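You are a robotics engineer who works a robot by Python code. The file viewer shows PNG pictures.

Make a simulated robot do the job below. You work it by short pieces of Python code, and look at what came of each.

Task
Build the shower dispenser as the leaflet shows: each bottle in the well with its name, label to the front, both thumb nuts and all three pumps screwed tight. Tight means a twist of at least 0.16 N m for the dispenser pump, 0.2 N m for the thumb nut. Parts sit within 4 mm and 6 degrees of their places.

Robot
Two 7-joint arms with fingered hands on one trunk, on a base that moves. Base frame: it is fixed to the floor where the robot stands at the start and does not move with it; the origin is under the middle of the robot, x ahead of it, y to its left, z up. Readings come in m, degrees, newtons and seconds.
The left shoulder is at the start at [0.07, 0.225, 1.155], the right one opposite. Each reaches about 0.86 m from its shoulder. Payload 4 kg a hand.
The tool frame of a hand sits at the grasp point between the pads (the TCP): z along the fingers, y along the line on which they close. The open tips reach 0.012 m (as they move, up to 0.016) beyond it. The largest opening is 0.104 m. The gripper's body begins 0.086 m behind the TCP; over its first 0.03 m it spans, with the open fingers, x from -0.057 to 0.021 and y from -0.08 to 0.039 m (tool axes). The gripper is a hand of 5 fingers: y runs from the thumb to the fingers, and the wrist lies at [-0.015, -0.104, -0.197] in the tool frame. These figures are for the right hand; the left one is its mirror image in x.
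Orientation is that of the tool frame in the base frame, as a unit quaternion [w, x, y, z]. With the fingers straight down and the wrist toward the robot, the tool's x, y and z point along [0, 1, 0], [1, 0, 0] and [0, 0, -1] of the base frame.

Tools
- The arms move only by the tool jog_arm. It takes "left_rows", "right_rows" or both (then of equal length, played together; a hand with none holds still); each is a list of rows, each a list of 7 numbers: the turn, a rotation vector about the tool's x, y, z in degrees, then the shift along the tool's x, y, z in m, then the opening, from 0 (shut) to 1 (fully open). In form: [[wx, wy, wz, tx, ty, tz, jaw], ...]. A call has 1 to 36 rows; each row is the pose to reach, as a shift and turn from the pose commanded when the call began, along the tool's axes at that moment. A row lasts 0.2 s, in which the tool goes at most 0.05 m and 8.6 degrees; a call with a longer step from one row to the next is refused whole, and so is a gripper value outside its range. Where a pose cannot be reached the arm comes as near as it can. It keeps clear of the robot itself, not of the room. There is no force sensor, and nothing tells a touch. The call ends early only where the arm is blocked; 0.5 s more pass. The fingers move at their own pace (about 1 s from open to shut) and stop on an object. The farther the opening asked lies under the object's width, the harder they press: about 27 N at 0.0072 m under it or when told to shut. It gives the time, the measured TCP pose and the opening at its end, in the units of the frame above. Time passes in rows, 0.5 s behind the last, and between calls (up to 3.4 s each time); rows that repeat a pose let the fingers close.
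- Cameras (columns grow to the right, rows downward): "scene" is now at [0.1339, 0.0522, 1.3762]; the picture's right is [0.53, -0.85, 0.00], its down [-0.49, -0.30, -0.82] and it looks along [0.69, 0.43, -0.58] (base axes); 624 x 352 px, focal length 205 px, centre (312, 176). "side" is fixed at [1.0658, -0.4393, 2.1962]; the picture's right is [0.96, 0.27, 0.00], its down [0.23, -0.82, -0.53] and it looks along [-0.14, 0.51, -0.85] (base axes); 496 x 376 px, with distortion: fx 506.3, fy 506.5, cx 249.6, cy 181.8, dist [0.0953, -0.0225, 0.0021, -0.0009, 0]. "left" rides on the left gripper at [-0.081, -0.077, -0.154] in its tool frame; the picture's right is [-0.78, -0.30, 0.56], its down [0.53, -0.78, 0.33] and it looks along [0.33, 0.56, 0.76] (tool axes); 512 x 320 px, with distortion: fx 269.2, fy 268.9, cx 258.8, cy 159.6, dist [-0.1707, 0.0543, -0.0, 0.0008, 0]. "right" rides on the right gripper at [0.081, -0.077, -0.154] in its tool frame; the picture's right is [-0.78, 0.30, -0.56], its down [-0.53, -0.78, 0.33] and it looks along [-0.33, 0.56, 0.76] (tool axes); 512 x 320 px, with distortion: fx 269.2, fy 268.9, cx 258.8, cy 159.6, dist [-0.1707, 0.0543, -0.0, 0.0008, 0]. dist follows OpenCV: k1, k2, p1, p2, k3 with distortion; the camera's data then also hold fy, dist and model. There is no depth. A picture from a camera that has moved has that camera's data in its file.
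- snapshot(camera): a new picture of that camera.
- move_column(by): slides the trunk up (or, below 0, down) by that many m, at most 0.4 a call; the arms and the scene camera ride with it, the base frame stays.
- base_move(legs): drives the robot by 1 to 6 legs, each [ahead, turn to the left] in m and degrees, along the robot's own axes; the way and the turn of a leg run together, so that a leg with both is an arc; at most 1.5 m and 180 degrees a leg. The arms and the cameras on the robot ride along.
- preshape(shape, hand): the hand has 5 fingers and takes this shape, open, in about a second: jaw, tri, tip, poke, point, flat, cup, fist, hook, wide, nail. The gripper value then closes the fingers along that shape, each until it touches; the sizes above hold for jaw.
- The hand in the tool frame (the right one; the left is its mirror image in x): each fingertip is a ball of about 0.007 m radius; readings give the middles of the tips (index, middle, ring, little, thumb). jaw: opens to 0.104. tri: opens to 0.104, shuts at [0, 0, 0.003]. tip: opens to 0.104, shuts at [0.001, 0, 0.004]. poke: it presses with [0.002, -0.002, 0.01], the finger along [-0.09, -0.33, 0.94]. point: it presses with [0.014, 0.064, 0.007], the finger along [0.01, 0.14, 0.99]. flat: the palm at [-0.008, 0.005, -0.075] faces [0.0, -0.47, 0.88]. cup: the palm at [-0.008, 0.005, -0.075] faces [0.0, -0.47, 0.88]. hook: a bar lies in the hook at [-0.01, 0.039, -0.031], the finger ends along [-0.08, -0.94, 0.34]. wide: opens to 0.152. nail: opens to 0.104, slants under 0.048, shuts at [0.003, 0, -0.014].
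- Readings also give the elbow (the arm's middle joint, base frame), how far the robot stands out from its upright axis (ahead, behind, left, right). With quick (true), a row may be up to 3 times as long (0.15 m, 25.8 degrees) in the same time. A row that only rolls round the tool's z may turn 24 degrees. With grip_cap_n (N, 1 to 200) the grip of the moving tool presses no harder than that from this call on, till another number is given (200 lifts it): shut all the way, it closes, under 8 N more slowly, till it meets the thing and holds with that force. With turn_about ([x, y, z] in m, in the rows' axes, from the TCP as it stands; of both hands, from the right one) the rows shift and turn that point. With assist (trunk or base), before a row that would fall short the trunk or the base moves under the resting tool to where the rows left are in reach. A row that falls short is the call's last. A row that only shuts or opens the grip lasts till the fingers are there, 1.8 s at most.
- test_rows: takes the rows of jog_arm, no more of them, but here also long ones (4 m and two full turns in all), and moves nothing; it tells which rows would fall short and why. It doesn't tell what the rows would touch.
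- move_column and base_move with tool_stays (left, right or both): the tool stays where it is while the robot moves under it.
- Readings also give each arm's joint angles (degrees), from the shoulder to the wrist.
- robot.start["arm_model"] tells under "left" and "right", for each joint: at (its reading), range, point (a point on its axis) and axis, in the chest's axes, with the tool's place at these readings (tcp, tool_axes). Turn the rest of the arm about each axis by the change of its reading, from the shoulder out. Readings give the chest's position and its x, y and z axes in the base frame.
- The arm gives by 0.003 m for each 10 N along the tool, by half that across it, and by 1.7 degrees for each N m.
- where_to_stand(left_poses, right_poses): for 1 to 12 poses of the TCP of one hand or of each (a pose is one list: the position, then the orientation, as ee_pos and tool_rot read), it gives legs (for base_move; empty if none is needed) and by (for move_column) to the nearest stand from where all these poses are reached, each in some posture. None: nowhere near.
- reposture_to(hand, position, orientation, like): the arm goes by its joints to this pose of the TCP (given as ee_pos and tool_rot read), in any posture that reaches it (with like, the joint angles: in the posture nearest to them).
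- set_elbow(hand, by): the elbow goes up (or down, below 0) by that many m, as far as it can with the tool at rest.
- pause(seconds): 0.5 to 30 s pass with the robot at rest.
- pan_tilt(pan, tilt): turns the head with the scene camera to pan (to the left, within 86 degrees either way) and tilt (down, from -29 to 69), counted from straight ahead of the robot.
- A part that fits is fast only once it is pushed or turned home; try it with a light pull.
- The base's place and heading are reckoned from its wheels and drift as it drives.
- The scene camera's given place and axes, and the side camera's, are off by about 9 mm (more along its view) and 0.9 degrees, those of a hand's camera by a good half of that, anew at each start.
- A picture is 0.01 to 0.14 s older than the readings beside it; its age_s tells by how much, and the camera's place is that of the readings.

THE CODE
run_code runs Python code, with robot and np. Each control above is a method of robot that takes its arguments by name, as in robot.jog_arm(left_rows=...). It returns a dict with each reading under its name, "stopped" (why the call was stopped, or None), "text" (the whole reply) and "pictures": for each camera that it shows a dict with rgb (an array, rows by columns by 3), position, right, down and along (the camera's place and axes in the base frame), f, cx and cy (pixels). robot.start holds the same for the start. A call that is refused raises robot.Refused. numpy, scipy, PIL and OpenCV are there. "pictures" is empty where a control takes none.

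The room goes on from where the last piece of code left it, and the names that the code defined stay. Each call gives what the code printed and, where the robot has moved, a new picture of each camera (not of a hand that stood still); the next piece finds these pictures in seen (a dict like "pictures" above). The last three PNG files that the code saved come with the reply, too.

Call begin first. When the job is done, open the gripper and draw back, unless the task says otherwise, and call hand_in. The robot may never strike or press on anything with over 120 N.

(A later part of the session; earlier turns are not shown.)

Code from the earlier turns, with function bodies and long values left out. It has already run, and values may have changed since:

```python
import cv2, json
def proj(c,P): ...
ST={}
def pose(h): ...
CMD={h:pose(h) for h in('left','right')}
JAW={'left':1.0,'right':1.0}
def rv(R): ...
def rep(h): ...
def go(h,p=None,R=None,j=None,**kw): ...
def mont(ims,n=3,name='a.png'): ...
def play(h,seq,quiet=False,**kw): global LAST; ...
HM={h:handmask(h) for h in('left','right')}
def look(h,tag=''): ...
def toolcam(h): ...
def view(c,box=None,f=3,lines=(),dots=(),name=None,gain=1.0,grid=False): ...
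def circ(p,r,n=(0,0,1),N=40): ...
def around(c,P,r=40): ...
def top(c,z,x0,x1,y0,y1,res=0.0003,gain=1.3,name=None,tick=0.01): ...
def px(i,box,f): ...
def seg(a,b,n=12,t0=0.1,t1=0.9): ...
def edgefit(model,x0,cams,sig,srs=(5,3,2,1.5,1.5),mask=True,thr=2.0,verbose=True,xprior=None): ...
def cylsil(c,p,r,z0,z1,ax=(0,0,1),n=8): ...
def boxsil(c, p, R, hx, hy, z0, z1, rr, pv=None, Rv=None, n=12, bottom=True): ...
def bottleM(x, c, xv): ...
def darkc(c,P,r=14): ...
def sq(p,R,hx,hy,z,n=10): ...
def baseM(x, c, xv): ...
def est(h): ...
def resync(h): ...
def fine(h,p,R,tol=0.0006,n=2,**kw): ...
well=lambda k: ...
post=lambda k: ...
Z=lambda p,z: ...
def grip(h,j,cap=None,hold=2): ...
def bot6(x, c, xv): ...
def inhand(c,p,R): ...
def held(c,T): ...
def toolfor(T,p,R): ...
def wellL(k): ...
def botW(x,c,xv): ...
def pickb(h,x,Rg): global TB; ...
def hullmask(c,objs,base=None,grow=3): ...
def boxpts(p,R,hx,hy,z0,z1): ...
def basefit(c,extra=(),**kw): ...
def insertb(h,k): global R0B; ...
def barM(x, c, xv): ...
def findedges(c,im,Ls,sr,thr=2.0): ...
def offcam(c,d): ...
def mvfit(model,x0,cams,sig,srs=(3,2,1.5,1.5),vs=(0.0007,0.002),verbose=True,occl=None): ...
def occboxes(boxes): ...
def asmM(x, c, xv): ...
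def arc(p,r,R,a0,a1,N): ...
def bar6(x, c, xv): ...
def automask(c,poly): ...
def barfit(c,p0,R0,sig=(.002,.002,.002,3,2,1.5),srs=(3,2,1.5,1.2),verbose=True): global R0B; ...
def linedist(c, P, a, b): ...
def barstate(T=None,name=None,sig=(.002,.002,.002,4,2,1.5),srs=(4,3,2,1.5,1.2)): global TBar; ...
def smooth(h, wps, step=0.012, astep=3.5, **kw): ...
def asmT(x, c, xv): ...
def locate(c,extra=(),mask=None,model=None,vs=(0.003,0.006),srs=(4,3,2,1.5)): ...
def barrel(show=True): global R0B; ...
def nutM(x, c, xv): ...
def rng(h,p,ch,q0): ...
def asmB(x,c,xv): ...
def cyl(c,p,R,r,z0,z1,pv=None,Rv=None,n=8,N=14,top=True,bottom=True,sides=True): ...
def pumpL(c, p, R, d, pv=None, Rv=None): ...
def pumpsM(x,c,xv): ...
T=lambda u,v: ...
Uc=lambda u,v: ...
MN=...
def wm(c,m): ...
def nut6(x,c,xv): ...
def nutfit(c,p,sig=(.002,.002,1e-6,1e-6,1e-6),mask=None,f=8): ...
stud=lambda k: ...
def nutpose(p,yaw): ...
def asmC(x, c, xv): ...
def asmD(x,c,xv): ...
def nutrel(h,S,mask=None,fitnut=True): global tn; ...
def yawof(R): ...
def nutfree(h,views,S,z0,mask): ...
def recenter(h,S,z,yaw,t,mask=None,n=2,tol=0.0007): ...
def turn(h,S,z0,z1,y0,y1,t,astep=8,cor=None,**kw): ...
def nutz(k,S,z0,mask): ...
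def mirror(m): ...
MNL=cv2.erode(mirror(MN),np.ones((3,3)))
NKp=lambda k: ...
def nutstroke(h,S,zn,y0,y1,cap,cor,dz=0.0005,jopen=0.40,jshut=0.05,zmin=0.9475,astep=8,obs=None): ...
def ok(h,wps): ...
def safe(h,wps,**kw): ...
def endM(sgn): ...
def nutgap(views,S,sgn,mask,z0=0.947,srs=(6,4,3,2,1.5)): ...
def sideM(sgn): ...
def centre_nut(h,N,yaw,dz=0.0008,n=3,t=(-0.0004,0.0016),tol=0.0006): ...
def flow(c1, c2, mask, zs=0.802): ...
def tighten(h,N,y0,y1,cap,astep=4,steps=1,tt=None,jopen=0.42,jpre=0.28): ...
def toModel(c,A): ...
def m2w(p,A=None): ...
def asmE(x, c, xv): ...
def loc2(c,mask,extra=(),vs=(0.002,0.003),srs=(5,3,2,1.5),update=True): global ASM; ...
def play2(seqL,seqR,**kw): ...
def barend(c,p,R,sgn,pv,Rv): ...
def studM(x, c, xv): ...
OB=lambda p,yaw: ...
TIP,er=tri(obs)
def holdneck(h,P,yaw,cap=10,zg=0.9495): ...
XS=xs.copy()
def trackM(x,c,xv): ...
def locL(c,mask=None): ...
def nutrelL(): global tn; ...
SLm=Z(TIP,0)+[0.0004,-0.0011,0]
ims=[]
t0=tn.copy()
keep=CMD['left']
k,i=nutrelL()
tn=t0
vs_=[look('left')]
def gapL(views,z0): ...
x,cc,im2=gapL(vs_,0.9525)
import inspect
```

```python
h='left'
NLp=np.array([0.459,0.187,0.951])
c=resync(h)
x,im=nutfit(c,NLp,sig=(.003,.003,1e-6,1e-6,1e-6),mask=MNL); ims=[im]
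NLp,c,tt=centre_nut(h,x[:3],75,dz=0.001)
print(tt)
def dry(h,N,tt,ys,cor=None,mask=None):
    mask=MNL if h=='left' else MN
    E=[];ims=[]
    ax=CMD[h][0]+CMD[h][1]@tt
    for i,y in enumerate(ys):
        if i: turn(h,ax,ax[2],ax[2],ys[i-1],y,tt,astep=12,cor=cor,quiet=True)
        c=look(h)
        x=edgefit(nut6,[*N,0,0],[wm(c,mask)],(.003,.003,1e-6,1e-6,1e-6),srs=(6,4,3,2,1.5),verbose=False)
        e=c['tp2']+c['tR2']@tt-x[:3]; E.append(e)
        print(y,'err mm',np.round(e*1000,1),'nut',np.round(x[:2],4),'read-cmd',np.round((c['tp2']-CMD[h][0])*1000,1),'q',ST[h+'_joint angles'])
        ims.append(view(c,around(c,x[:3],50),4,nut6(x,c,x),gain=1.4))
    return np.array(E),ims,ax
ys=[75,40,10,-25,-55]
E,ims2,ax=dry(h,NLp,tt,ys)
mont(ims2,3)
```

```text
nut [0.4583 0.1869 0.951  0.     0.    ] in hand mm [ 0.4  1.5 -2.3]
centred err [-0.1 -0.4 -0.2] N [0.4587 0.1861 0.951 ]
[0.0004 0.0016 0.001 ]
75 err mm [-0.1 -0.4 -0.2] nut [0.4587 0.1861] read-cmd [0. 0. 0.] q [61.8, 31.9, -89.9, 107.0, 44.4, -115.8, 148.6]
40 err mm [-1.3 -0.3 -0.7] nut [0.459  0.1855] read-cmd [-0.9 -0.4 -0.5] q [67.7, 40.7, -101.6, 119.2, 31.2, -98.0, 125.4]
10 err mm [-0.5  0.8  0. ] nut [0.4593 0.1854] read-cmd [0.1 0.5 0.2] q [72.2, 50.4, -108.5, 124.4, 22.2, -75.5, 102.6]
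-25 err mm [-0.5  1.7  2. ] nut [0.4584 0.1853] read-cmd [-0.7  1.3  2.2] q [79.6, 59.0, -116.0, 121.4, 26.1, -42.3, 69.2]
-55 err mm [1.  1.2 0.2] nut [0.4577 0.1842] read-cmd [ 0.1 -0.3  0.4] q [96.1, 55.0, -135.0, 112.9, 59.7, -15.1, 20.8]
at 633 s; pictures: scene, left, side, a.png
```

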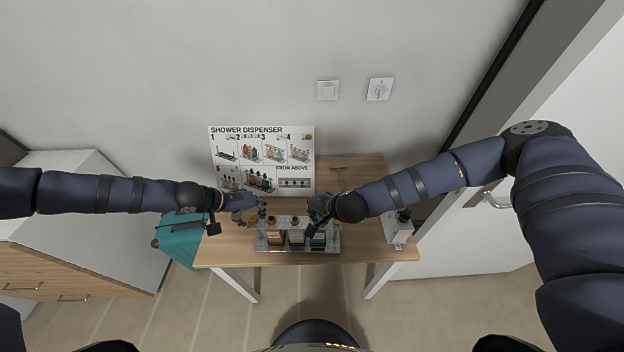

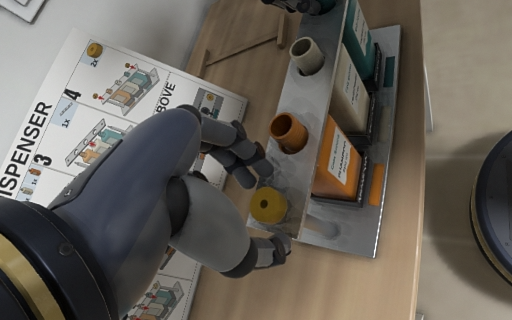

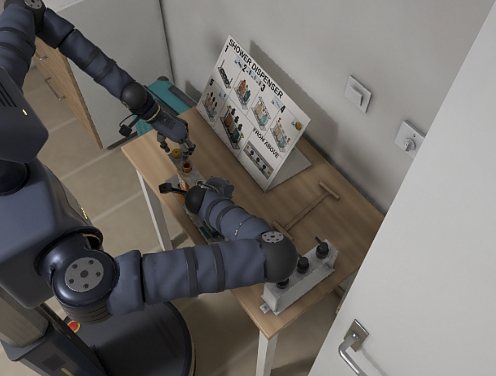

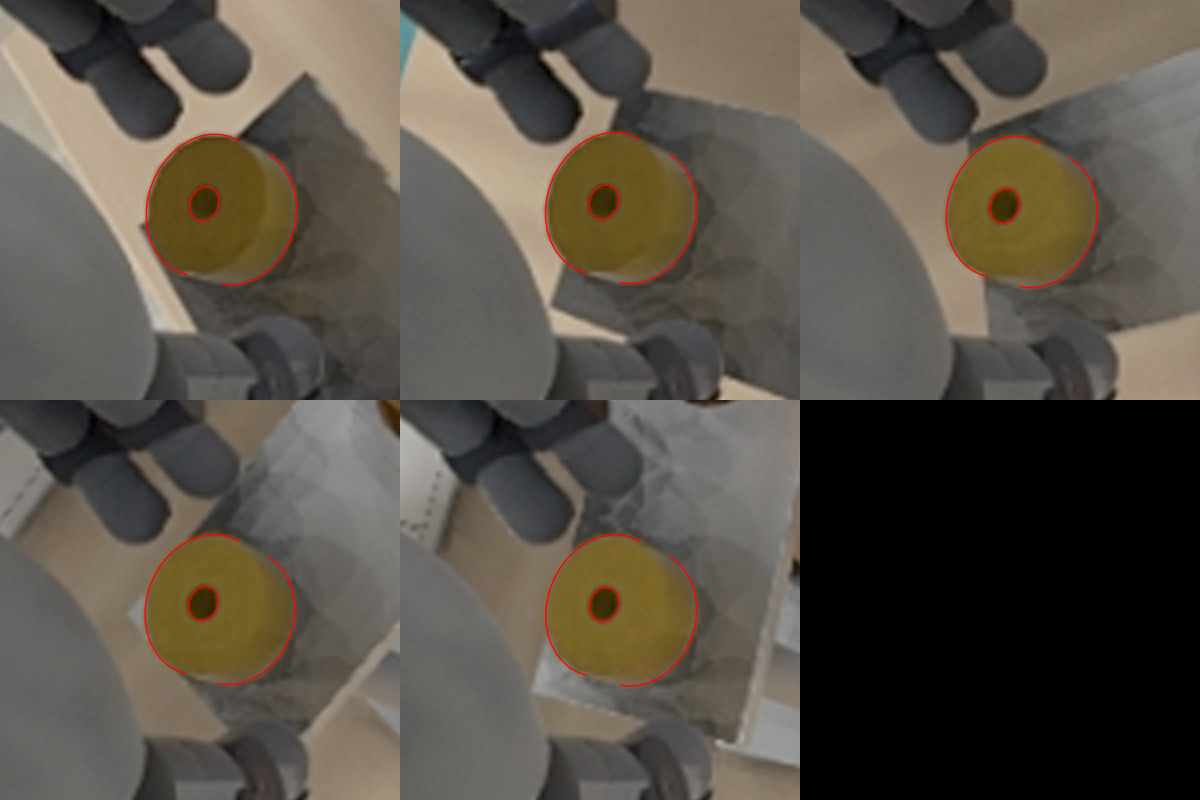

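```python
corL={'y':np.array([-55,-25,10,40,75.]),'e':np.array([[0.8,1.2],[-0.3,1.5],[-0.4,0.8],[-0.8,0],[0,0]])/1000}
def strokeN(h,N,y0,y1,cap=12,dz=0.001,cor=None,drop=None,astep=12,jopen=0.42,jpre=0.28):
    p,R=CMD[h]; tt=np.array([0.0004*(1 if h=='left' else -1),0.0016,dz])
    yc=yawof(R)
    if abs(yc-y0)>1: turn(h,N,N[2],N[2],yc,y0,tt,astep=16,quiet=True)
    N,c0,tt=centre_nut(h,N,y0,dz=dz,n=2,tol=0.0008)
    p,R=CMD[h]; play(h,[(p,R,jpre),(p,R,0),(p,R,0)],quiet=True,grip_cap_n=cap); w0=ST[h+'_width']
    ax=p+R@tt; drop=(y0-y1)/360*0.001 if drop is None else drop
    turn(h,ax,ax[2],ax[2]-drop,y0,y1,tt,astep=astep,cor=cor,quiet=True); c1=look(h); w1=ST[h+'_width']
    tips=np.round(np.array(ST[h+'_fingertips'])[[0,1,4]]*1000,1).tolist()
    p,R=CMD[h]; play(h,[(p,R,jopen)]*2,quiet=True); c2=look(h)
    print(' w',w0,w1,'lag',round(yawof(c1['tR2'])-y1,2),'pos err',np.round((c1['tp2']-p)*1000,1),'tips',tips,'spring',*[np.round(v,2) for v in flow(c1,c2,HM[h])],'t',ST['time_s'])
    N=N.copy(); N[2]-=drop
    return N,[c0,c1,c2]
ALL=[]
for i in range(3):
    NLp,cs=strokeN('left',NLp,75,-55,cor=corL); ALL.append(cs)
x,cc,ims=gapL([ALL[-1][0],ALL[-1][2]],NLp[2])
mont(ims+[view(c,around(c,NLp,60),4,gain=1.4) for c in [ALL[0][1],ALL[1][1],ALL[2][1]]],3)
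```

```text
centred err [ 0.2  0.1 -0.8] N [0.4581 0.1874 0.951 ]
 w 0.017 0.017 lag -0.31 pos err [-0.6 -1.3  0.9] tips [[-8.1, 13.6, 3.8], [9.3, 16.3, 5.5], [0.6, -16.4, 3.7]] spring [-0.34  0.93 -0.41] [0.12 0.2  0.21] t 642.6
centred err [ 0.4  0.4 -1. ] N [0.4584 0.1873 0.9506]
 w 0.0198 0.0194 lag -0.55 pos err [-0.7 -3.3  0.1] tips [[-9.1, 15.2, 4.3], [9.8, 14.9, 4.0], [0.3, -17.7, 2.6]] spring [-1.07  2.12 -0.05] [0.17 0.32 0.51] t 653.4
centred err [ 0.1 -0.6  1. ] N [0.4583 0.1876 0.9503]
 w 0.0185 0.0182 lag -0.25 pos err [-0.4 -0.2 -0.9] tips [[-9.7, 16.4, 4.1], [8.4, 15.9, 4.3], [0.8, -15.3, 1.2]] spring [-0.32  0.78 -0.91] [0.11 0.24 0.3 ] t 664.2
nut top over bar mm 17.55 xy [0.4594 0.1872] in hand [[-0.0, 1.5, 0.6], [-0.9, 3.7, -0.3]]
at 664 s; pictures: scene, side, a.png
```

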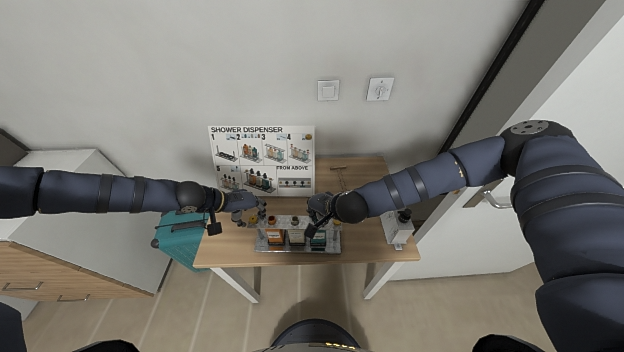

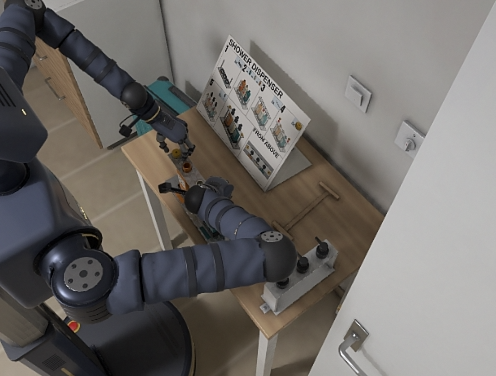

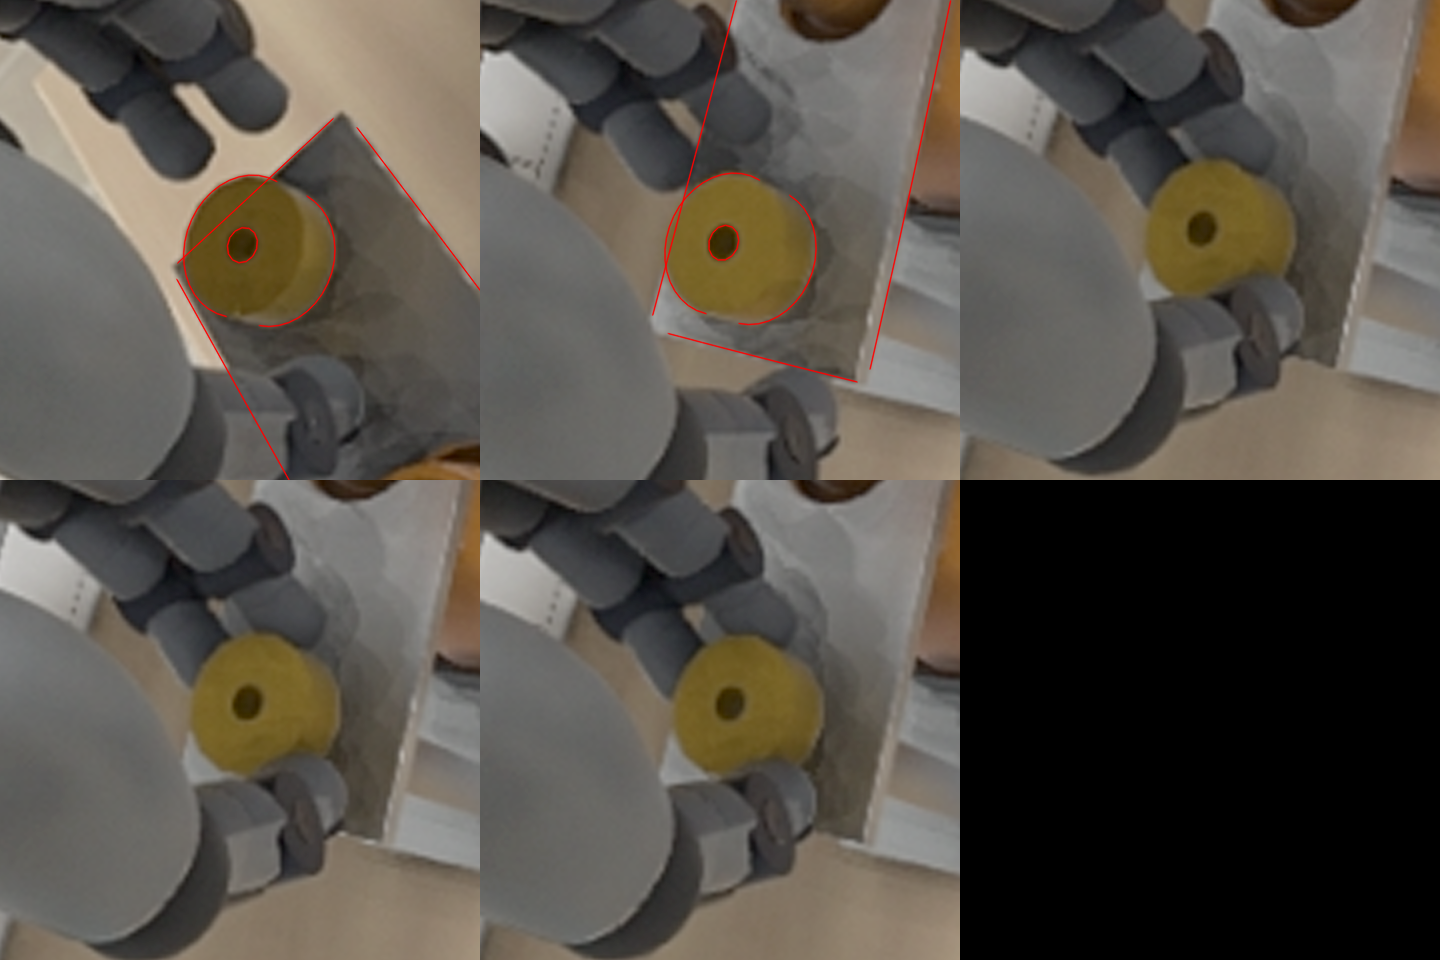

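```python
corL={'y':np.array([-55,-25,10,40,75.]),'e':np.array([[0.2,0.0],[-0.4,0.6],[-0.4,0.4],[-0.6,0],[0,0]])/1000}
for i in range(4):
    NLp,cs=strokeN('left',NLp,75,-55,cor=corL,dz=0.0006); ALL.append(cs)
x,cc,ims=gapL([ALL[-1][0],ALL[-1][2]],NLp[2])
mont(ims+[view(c[1],around(c[1],NLp,60),4,gain=1.4) for c in ALL[-4:]],3)
```

```text
centred err [-0.1  0.5 -0.8] N [0.4578 0.1866 0.9499]
 w 0.0176 0.0177 lag -0.23 pos err [ 0.7 -2.   0.8] tips [[-9.1, 15.3, 4.9], [7.5, 14.8, 2.4], [0.3, -17.0, 2.3]] spring [-1.23  2.14 -0.64] [0.24 0.23 0.28] t 673.8
centred err [-0.1 -0.1 -0.2] N [0.4581 0.1875 0.9496]
 w 0.0183 0.0192 lag -0.25 pos err [ 0.2 -1.1 -0.5] tips [[-8.5, 15.6, 3.4], [10.0, 14.8, 4.2], [-0.6, -17.0, 2.1]] spring [-0.45  1.14 -0.15] [0.16 0.14 0.17] t 683.5
centred err [ 0.2 -0.  -0.7] N [0.4577 0.1866 0.9492]
 w 0.0207 0.0175 lag -0.41 pos err [-0.7 -0.8  1.7] tips [[-9.2, 14.8, 3.8], [9.5, 17.1, 3.5], [0.7, -15.8, 1.7]] spring [-0.19  2.13  1.02] [ 0.17 -0.02  0.41] t 692.8
centred err [ 0.5  0.2 -0.6] N [0.458  0.1873 0.9488]
 w 0.0171 0.017 lag -0.12 pos err [-2.4 -2.4 -0.2] tips [[-9.1, 14.2, 3.5], [8.8, 15.7, 4.6], [1.2, -17.0, 2.4]] spring [-0.02  3.1  -0.  ] [0.47 0.13 0.11] t 702.7
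nut top over bar mm 15.49 xy [0.4589 0.1872] in hand [[1.2, 1.6, 0.6], [0.9, 6.1, 2.3]]
at 703 s; pictures: scene, side, a.png
```

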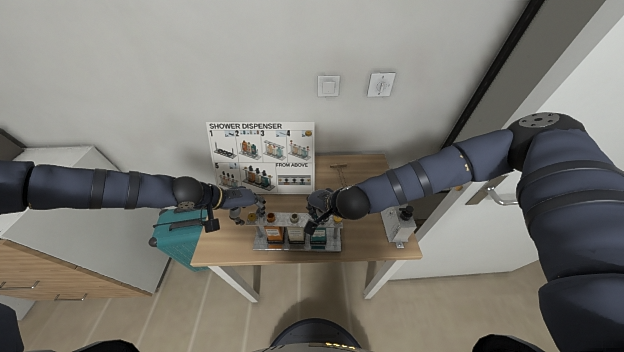

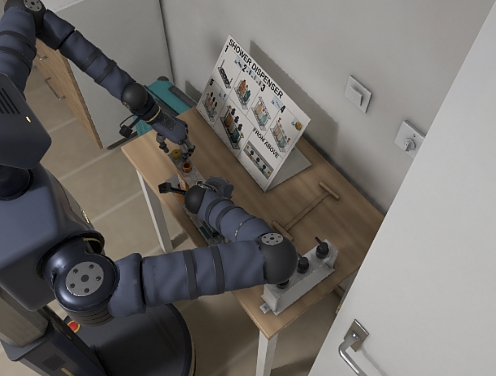

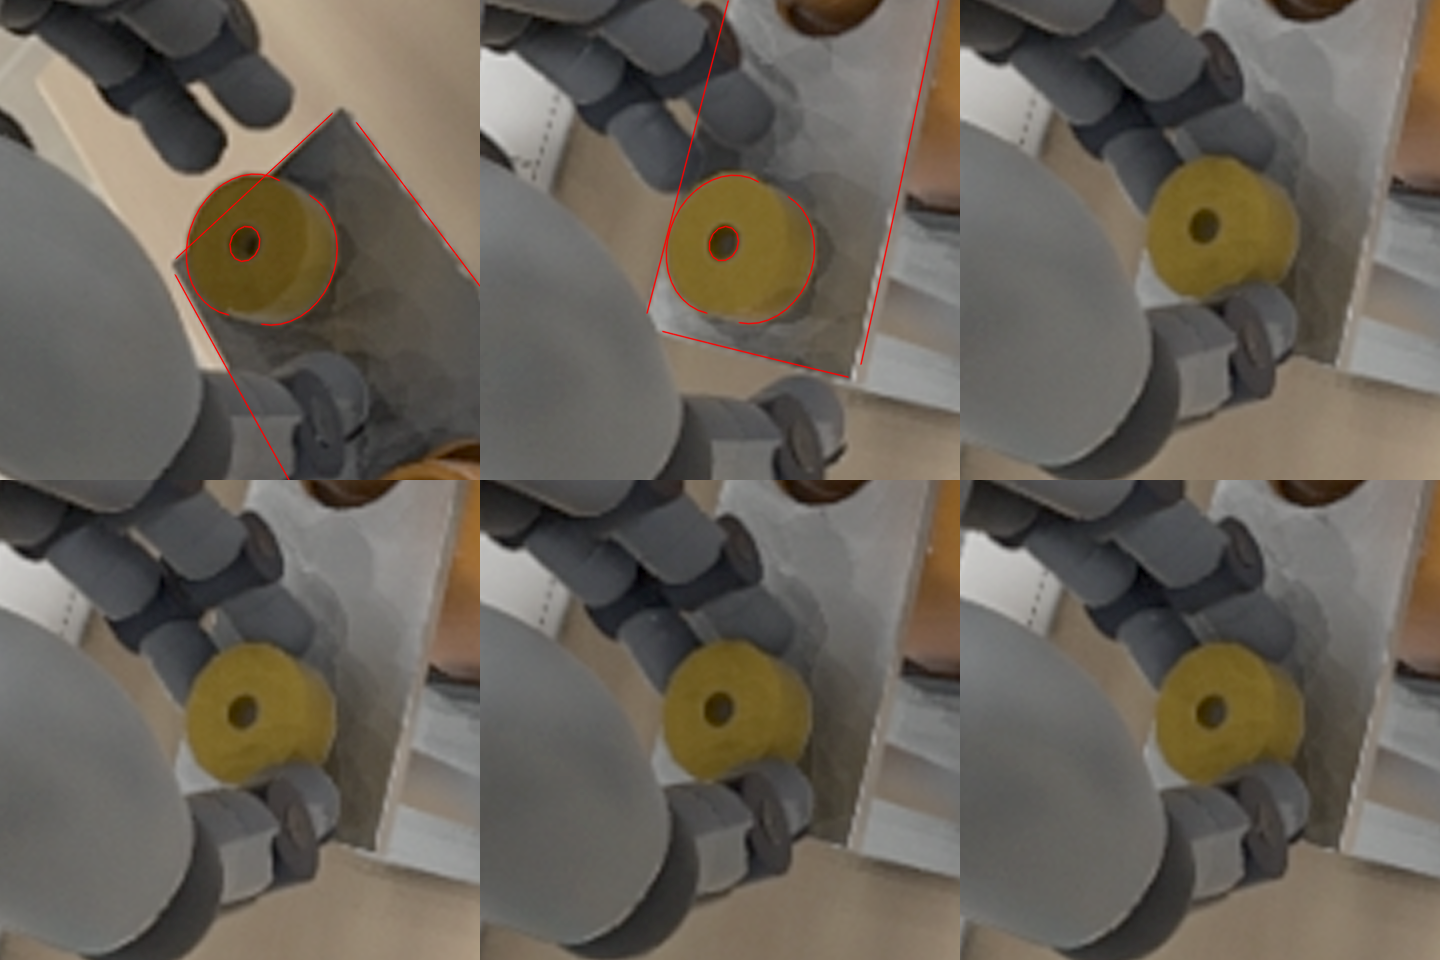

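```python
def rect(c,P,r=0.014,n=140):
    g=np.linspace(-r,r,n); X,Y=np.meshgrid(g,g)
    Q=np.c_[P[0]-Y.ravel(),P[1]-X.ravel(),np.full(n*n,P[2])]
    uv=proj(c,Q).reshape(n,n,2).astype(np.float32)
    return cv2.remap(c['rgb'],uv[...,0],uv[...,1],cv2.INTER_CUBIC)
def nutrect(c,N,mask):
    x=edgefit(nut6,[*N,0,0],[wm(c,mask)],(.003,.003,1e-6,1e-6,1e-6),srs=(6,4,3,2,1.5),verbose=False)
    im=rect(c,x[:3]).astype(np.float32); g=im[...,0]+im[...,1]
    n=g.shape[0]; yy,xx=np.mgrid[:n,:n]; rr=np.hypot(xx-n/2+.5,yy-n/2+.5)*0.028/n
    m=((rr>0.0045)&(rr<0.0118)).astype(np.float32)
    b=cv2.GaussianBlur(g*m,(0,0),3)/(cv2.GaussianBlur(m,(0,0),3)+1e-6); lo=cv2.GaussianBlur(g*m,(0,0),25)/(cv2.GaussianBlur(m,(0,0),25)+1e-6)
    return (b/lo-1)*m,m
ims=[];Hs=[]
for cs in ALL:
    for k in (0,2):
        d,m=nutrect(cs[k],NLp,MNL); Hs.append(d); ims.append(np.clip(128+d*2500,0,255).astype(np.uint8))
mont([cv2.resize(i,None,fx=1.4,fy=1.4) for i in ims[0::2]+ims[1::2]],7)
print(ST['chest'] if 'chest' in ST else [k for k in ST])
```

```text
['stopped', 'text', 'time_s', 'left_ee_pos', 'left_tool_rot', 'left_width', 'left_shape', 'left_fingertips', 'left_joint angles', 'left_elbow', 'right_ee_pos', 'right_tool_rot', 'right_width', 'right_shape', 'right_fingertips', 'right_joint angles', 'right_elbow', 'trunk travel left (down, up)', 'robot x, y, heading', 'stands out', 'chest position', 'chest axes', 'head pan, tilt', "right joints allow a turn about the tool's z of", "left joints allow a turn about the tool's z of", 'left hand out of reach, approached as far as the arm can', 'right hand out of reach, approached as far as the arm can']
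at 703 s; pictures: a.png
```

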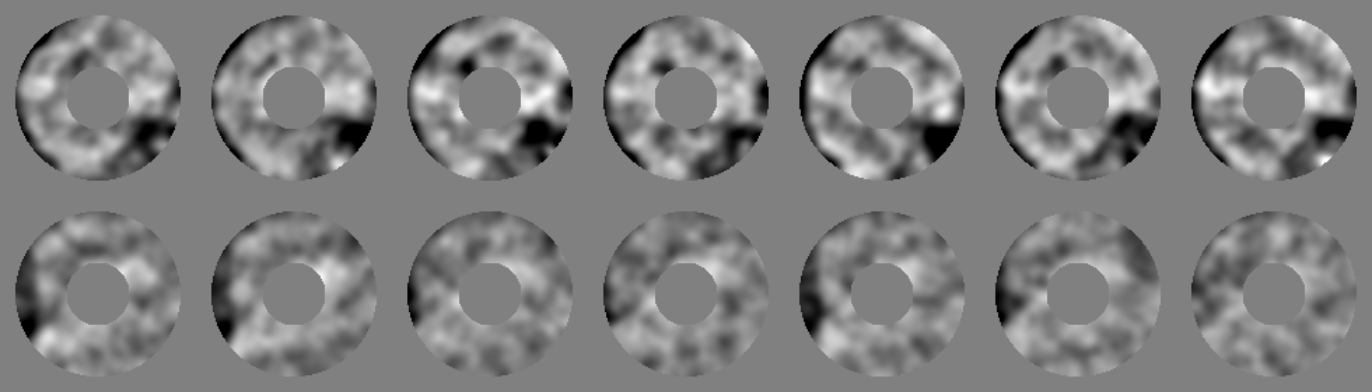

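```python
print(ST['chest position'],ST['trunk travel left (down, up)']); rep('right')
def tipsof(h): return np.round(np.array(ST[h+'_fingertips'])[[0,1,4]]*1000,1).tolist()
def imgtips(c): return view(c,around(c,c['tp2'],60),4,gain=1.4)
def stroke2(h,N,y0,y1,cap=12,dz=0.0012,steps=2,astep=8,pitch=0.001):
    p,R=CMD[h]; tt=np.array([0.0004*(1 if h=='left' else -1),0.0016,dz]); yc=yawof(R)
    if abs(yc-y0)>1: turn(h,N,N[2],N[2],yc,y0,tt,astep=16,quiet=True)
    N,c0,tt=centre_nut(h,N,y0,dz=dz,n=2,tol=0.0008)
    cs=tighten(h,N,y0,y1,cap,astep=astep,steps=steps,tt=tt)
    return N,[c0]+cs
NLp[2]=0.9482
ims=[]
for i in range(2):
    NLp,cs=stroke2('left',NLp,75,5); ALL.append(cs); ims+=[imgtips(c) for c in cs[1:4]]
mont(ims,3)
x,cc,_=gapL([ALL[-1][0],ALL[-1][-1]],NLp[2])
```

```text
[0.507, -0.1274, 1.3181] [-0.814, 0.126]
right p [ 0.4477 -0.0232  0.9509] err mm [1.4 1.3 1.4] rot err [-0.04  0.07  0.01] w 0.0155 q [88.6, 27.8, -122.5, 117.3, -150.6, 49.6, -95.7] elb [ 0.37 -0.36  1.3 ] t 702.7
centred err [-0.5 -0.5  0.2] N [0.458  0.1878 0.9482]
closed w 0.0166
 yaw 40.0 lag -0.38 pos err [ 0.8  0.8 -0.3] w 0.0167 tips [[-9.0, 14.3, 4.0], [9.0, 14.4, 4.0], [0.1, -18.4, 2.5]]
 yaw 5.0 lag -0.4 pos err [ 1.9 -0.6 -0.2] w 0.0166 tips [[-9.0, 14.3, 4.0], [9.0, 14.2, 3.4], [0.1, -18.4, 2.5]]
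 spring mm,deg [-1.32  0.19 -0.33] [0.03 0.12 0.15] read [0.04 0.1  0.17]
centred err [-0.1  0.3 -0.3] N [0.4591 0.1867 0.9482]
closed w 0.0211
 yaw 40.0 lag -0.33 pos err [-0.3 -0.2  0.2] w 0.0192 tips [[-8.4, 16.4, 4.3], [8.7, 15.1, 4.0], [-1.7, -17.3, 2.5]]
 yaw 5.0 lag -0.37 pos err [-0.2 -0.6  0.5] w 0.0192 tips [[-8.4, 16.4, 4.3], [8.7, 15.1, 4.0], [-1.7, -17.3, 2.5]]
 spring mm,deg [-0.08  0.79 -0.18] [-0.05  0.06  0.22] read [-0.13  0.02  0.04]
nut top over bar mm 16.01 xy [0.4595 0.1868] in hand [[0.1, 1.2, 0.8], [-1.7, 1.6, 0.1]]
at 722 s; pictures: scene, left, side, a.png
```

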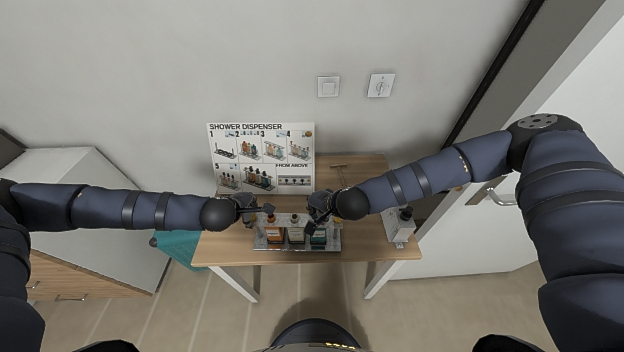

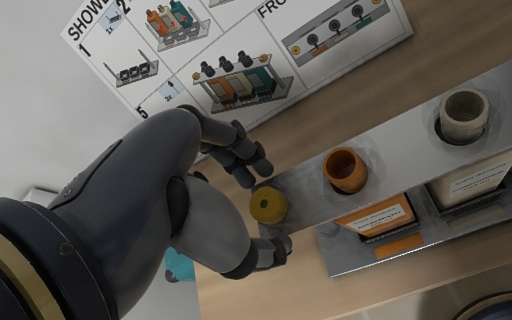

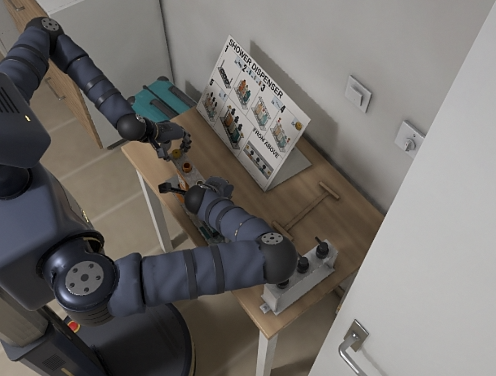

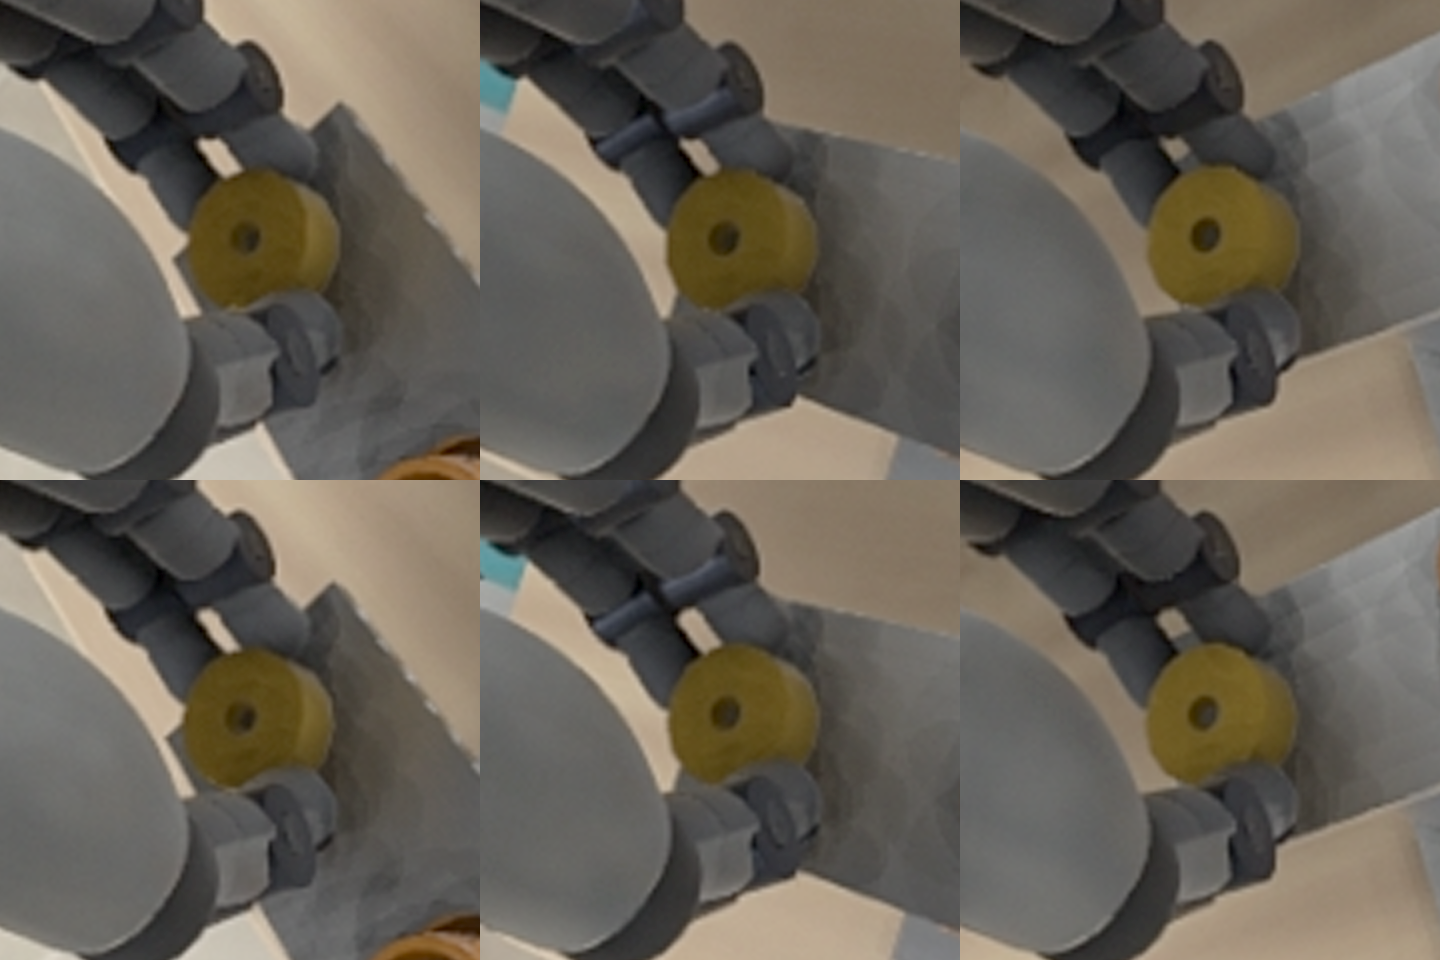

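```python
def stroke3(h,N,y0,ys,cap=12,dz=0.0012,astep=8,thr=0.0,base=-0.35):
    p,R=CMD[h]; tt=np.array([0.0004*(1 if h=='left' else -1),0.0016,dz]); yc=yawof(R)
    if abs(yc-y0)>1: turn(h,N,N[2],N[2],yc,y0,tt,astep=16,quiet=True)
    N,c0,tt=centre_nut(h,N,y0,dz=dz,n=2,tol=0.0008)
    p,R=CMD[h]; play(h,[(p,R,0.28),(p,R,0),(p,R,0),(p,R,0)],quiet=True,grip_cap_n=cap); cs=[c0,look(h)]; ax=p+R@tt; a=y0; hit=False
    for b in ys:
        turn(h,ax,ax[2],ax[2],a,b,tt,astep=astep,quiet=True); c=look(h); cs.append(c); a=b
        lag=yawof(c['tR2'])-b
        print(' yaw',b,'lag',round(lag,2),'pos err',np.round((c['tp2']-CMD[h][0])*1000,1),'w',ST[h+'_width'],'tips',tipsof(h))
        if lag>thr: hit=True; break
    p,R=CMD[h]; play(h,[(p,R,0.42)]*2,quiet=True); c2=look(h); cs.append(c2)
    f=flow(cs[-2],c2,HM[h]); print(' spring',*[np.round(v,2) for v in f],'read',np.round(rv(c2['tR2']@cs[-2]['tR2'].T),2))
    return N,cs,hit
ims=[]
for i in range(4):
    NLp,cs,hit=stroke3('left',NLp,75,[40,5]); ALL.append(cs); ims+=[imgtips(c) for c in (cs[1],cs[-2],cs[-1])]
    if hit: break
mont(ims,6)
x,cc,_=gapL([ALL[-1][0],ALL[-1][-1]],NLp[2])
```

```text
centred err [-0.3  0.1  0.9] N [0.4585 0.187  0.9482]
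 yaw 40 lag -0.57 pos err [ 0.6 -0.4 -1.3] w 0.019 tips [[-9.4, 13.8, 3.7], [8.3, 15.4, 3.9], [-1.9, -17.9, 1.6]]
 yaw 5 lag -0.49 pos err [ 0.6 -1.  -1.4] w 0.019 tips [[-9.4, 13.8, 3.7], [9.1, 15.3, 3.5], [-1.4, -17.3, 1.8]]
 spring [-0.2   1.87 -0.24] [0.05 0.02 0.37] read [ 0.04 -0.05  0.26]
centred err [ 0.7  0.3 -0.6] N [0.4593 0.186  0.9482]
 yaw 40 lag 0.18 pos err [-0.9 -0.6  1. ] w 0.0183 tips [[-9.2, 14.1, 4.0], [9.0, 15.1, 3.2], [-0.8, -17.2, 3.5]]
 spring [-0.48  0.52  0.57] [-0.01 -0.04  0.21] read [ 0.   -0.    0.24]
nut top over bar mm 15.88 xy [0.4594 0.1867] in hand [[1.0, 1.1, 0.7], [-0.3, 0.7, 1.3]]
at 740 s; pictures: scene, left, side
```

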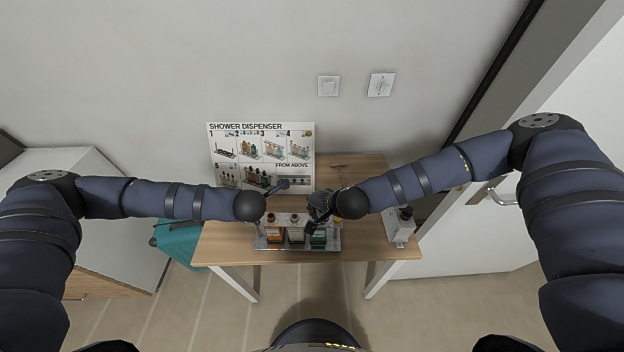

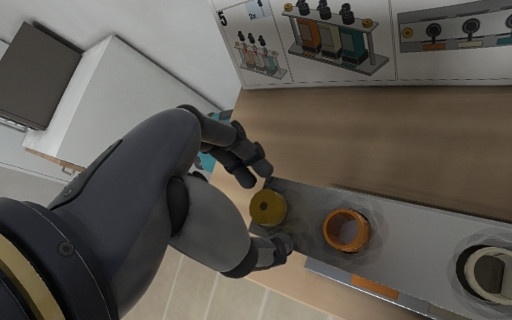

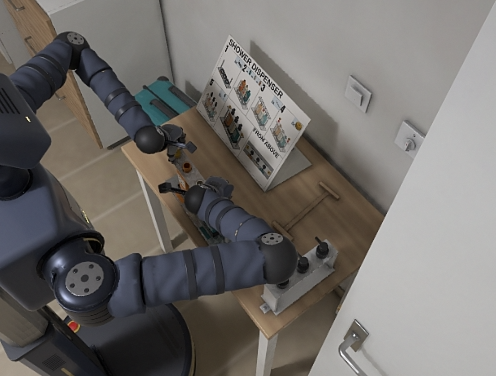

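```python
ims=[]
for i in range(4):
    NLp,cs,hit=stroke3('left',NLp,75,[5],thr=5); ALL.append(cs); ims+=[imgtips(c) for c in (cs[1],cs[-2],cs[-1])]
    if flow(cs[-2],cs[-1],HM['left'])[1][2]<-0.02: break
mont(ims,3)
x,cc,_=gapL([ALL[-1][0],ALL[-1][-1]],NLp[2])
```

```text
centred err [-0.6 -0.8  0.3] N [0.4588 0.187  0.9482]
 yaw 5 lag -0.56 pos err [-0.5 -0.6  0.5] w 0.0184 tips [[-8.5, 14.8, 4.1], [9.0, 16.5, 4.0], [-1.2, -17.5, 2.6]]
 spring [-0.74  1.68  0.04] [ 0.11 -0.04  0.4 ] read [ 0.02 -0.05  0.43]
centred err [-0.3 -0.4  0.4] N [0.4591 0.1859 0.9482]
 yaw 5 lag 0.2 pos err [-0.5  0.7  0.5] w 0.0201 tips [[-8.9, 16.7, 3.3], [7.9, 17.0, 4.2], [-1.7, -16.0, 1.7]]
 spring [ 0.12  0.16 -0.07] [-0.01  0.03 -0.  ] read [-0.06 -0.02 -0.03]
centred err [-0.1 -0.5 -0.1] N [0.4587 0.1867 0.9482]
 yaw 5 lag -0.17 pos err [ 0.1 -1.7 -0. ] w 0.0188 tips [[-9.4, 14.4, 4.3], [8.6, 15.4, 4.0], [-0.8, -17.4, 3.1]]
 spring [-0.42  1.24  0.51] [-0.   -0.03  0.37] read [-0.07  0.08  0.29]
centred err [ 0.5 -0.2  1. ] N [0.4579 0.1872 0.9482]
 yaw 5 lag -0.62 pos err [ 1.3 -2.5 -1.2] w 0.0177 tips [[-8.1, 14.1, 4.3], [9.2, 15.4, 4.7], [-4.4, -16.4, 1.7]]
 spring [-0.35  1.95 -0.09] [ 0.1  -0.01  0.34] read [0.14 0.02 0.25]
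nut top over bar mm 15.15 xy [0.4594 0.1868] in hand [[0.8, 1.5, 1.9], [-1.9, 0.5, 0.2]]
at 775 s; pictures: scene, left, side, a.png
```

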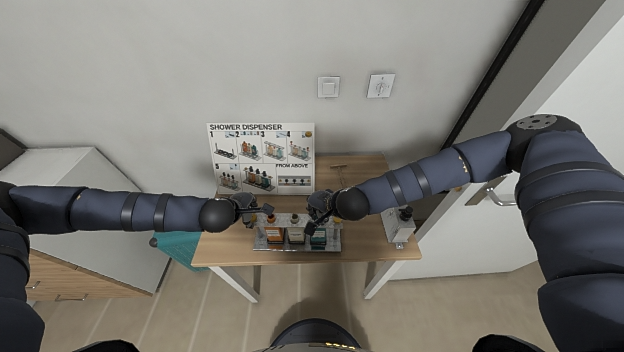

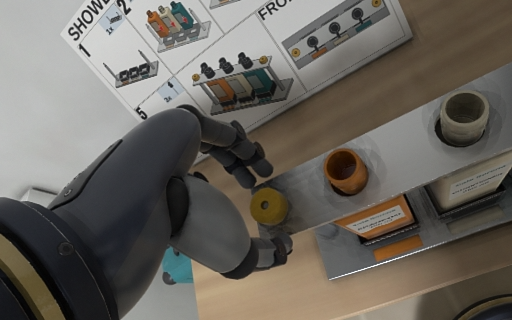

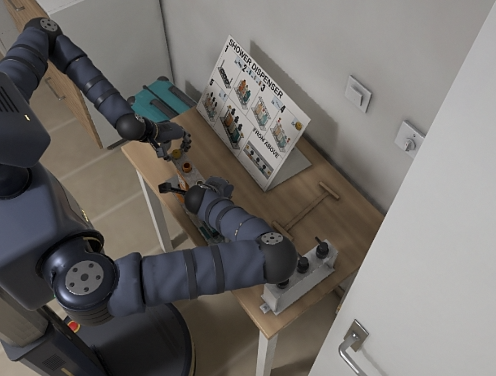

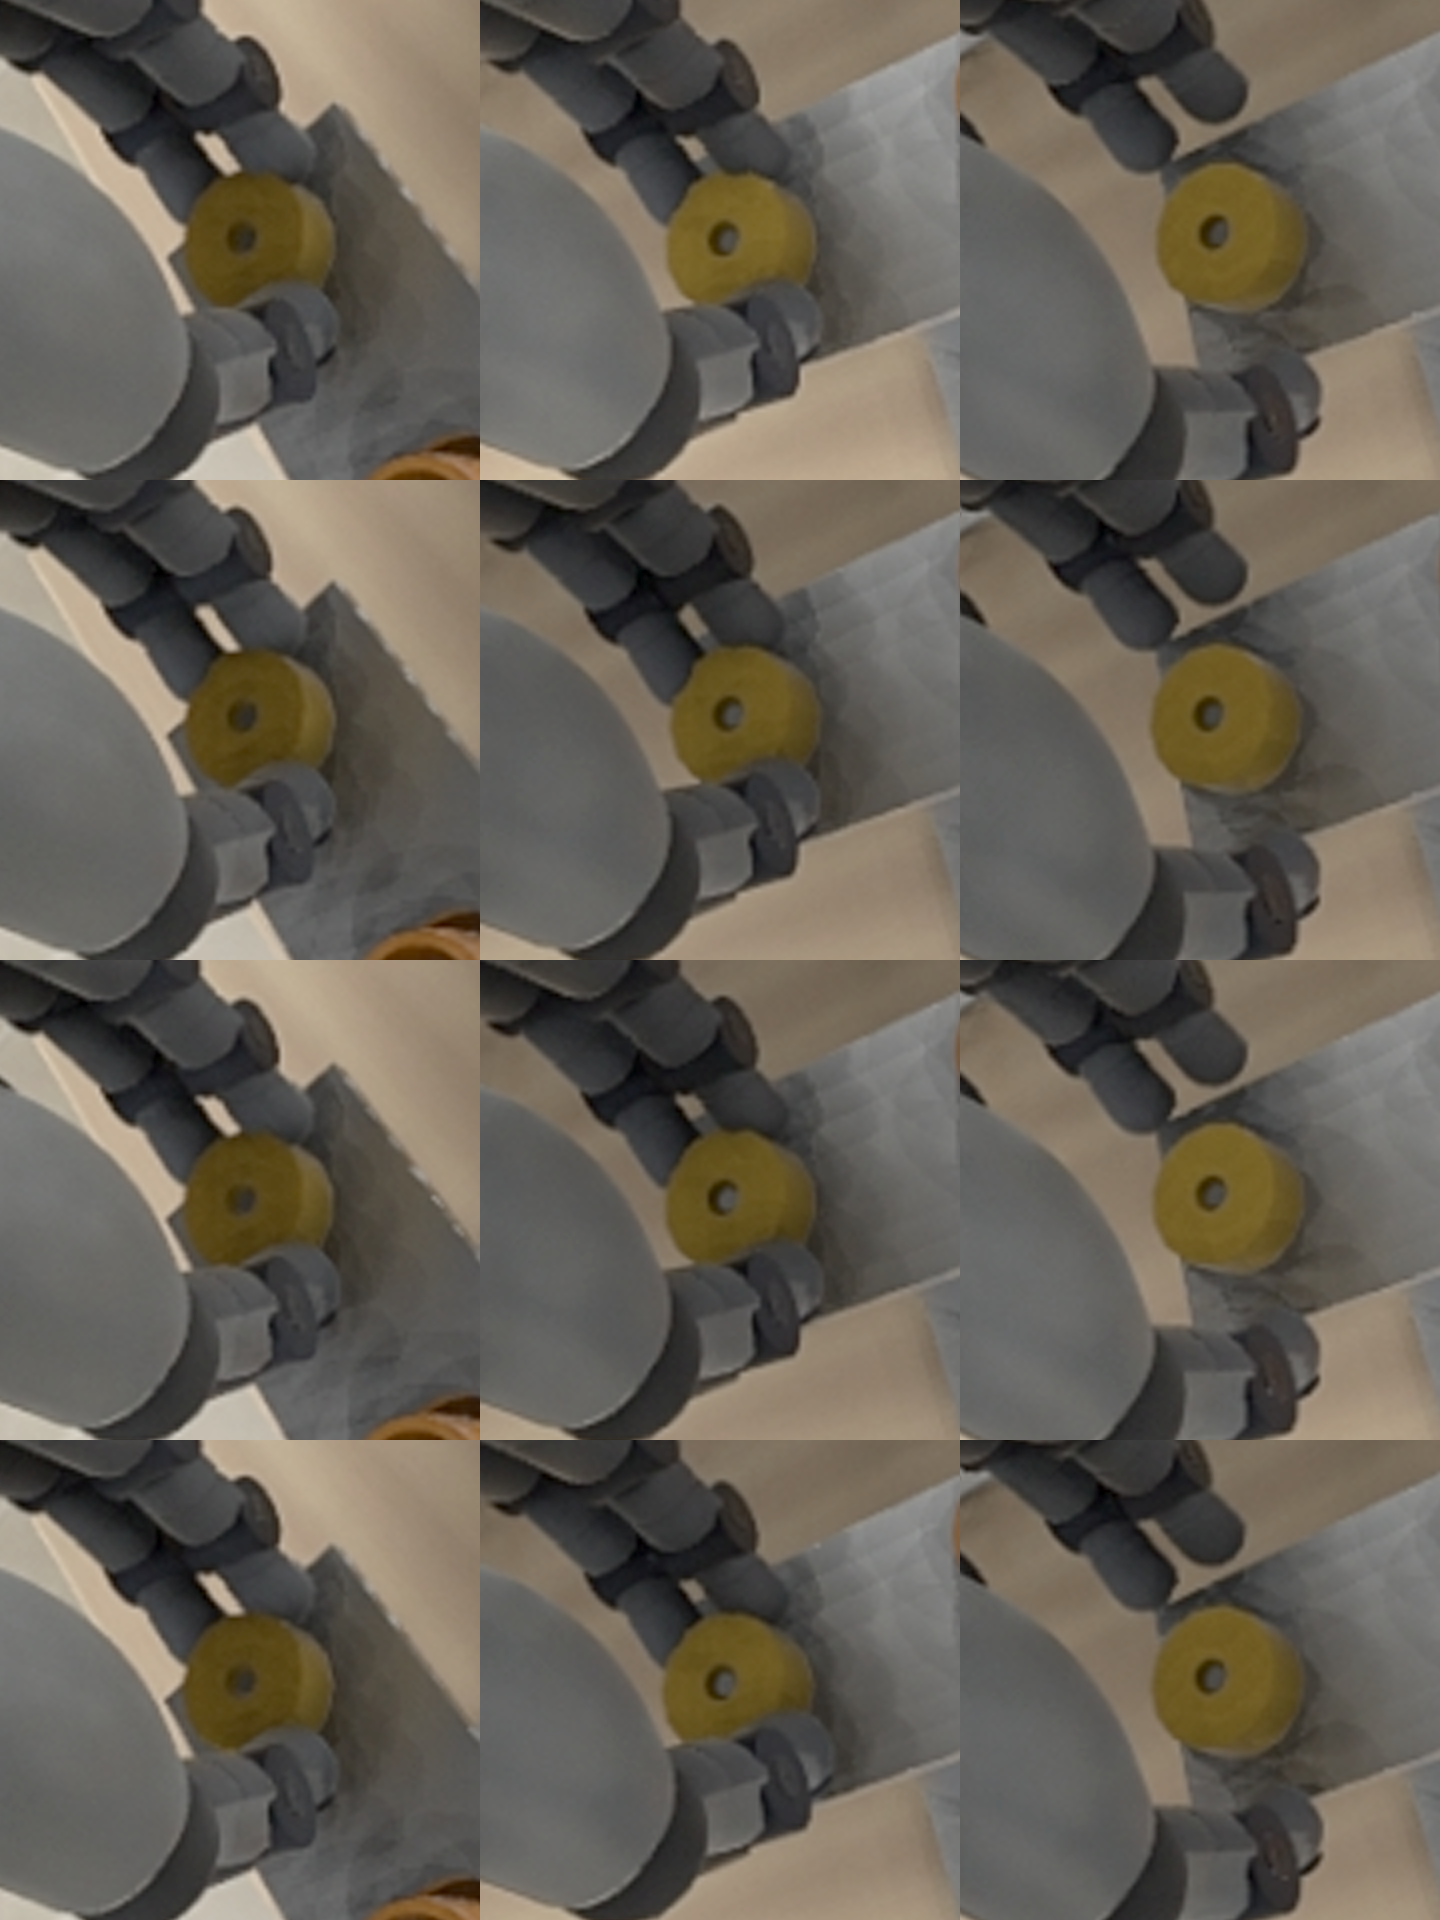

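```python
def tight2(h,N,y0,ys,cap=200,dz=0.0008,astep=3,lim=4.0,dx=0.0):
    p,R=CMD[h]; tt=np.array([0.0004*(1 if h=='left' else -1)+dx,0.0016,dz]); yc=yawof(R)
    if abs(yc-y0)>1: turn(h,N,N[2],N[2],yc,y0,tt,astep=16,quiet=True)
    N,c0,tt=centre_nut(h,N,y0,dz=dz,n=3,tol=0.0005)
    p,R=CMD[h]; play(h,[(p,R,0.28),(p,R,0),(p,R,0),(p,R,0)],quiet=True,grip_cap_n=cap); cs=[c0,look(h)]; ax=p+R@tt; a=y0
    print(' closed lag',round(yawof(cs[1]['tR2'])-y0,2),'w',ST[h+'_width'],'tips',tipsof(h)); t0=tipsof(h)[2][0]
    for b in ys:
        turn(h,ax,ax[2],ax[2],a,b,tt,astep=astep,quiet=True); c=look(h); cs.append(c); a=b
        print(' yaw',b,'lag',round(yawof(c['tR2'])-b,2),'pos err',np.round((c['tp2']-CMD[h][0])*1000,1),'w',ST[h+'_width'],'tips',tipsof(h))
        if abs(tipsof(h)[2][0]-t0)>lim: break
    p,R=CMD[h]; play(h,[(p,R,0.42)]*2,quiet=True); c2=look(h); cs.append(c2)
    f=flow(cs[-2],c2,HM[h]); print(' spring',*[np.round(v,2) for v in f],'read',np.round(rv(c2['tR2']@cs[-2]['tR2'].T),2))
    return N,cs
NLp[2]=0.9478
NLp,cs=tight2('left',NLp,60,[52,44,36,28],dz=0.001)
mont([imgtips(c) for c in cs],4)
```

```text
centred err [ 0.6 -1.  -0.2] N [0.4579 0.1862 0.9478]
 closed lag -0.08 w 0.0158 tips [[-8.9, 12.8, 4.3], [8.5, 16.3, 4.2], [0.1, -15.8, 3.4]]
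 yaw 52 lag 0.16 pos err [ 1.1  0.1 -0.2] w 0.015 tips [[-8.9, 12.8, 4.3], [9.2, 15.3, 4.5], [-2.0, -16.5, 3.0]]
 yaw 44 lag 0.14 pos err [1.3 0.6 0.3] w 0.0147 tips [[-8.2, 14.2, 3.8], [9.2, 15.3, 4.5], [-3.2, -16.0, 2.9]]
 yaw 36 lag 0.23 pos err [ 1.5 -0.7  0.6] w 0.0141 tips [[-8.3, 14.3, 4.0], [9.2, 15.3, 4.5], [-1.5, -16.1, 2.8]]
 yaw 28 lag -0.02 pos err [ 0.5 -3.1 -0. ] w 0.0137 tips [[-8.3, 10.8, 2.8], [9.5, 16.9, 4.3], [1.2, -15.2, 1.9]]
 spring [-0.95  2.71  1.28] [0.4  0.06 0.17] read [ 0.13 -0.03 -0.03]
at 787 s; pictures: scene, left, side, a.png
```

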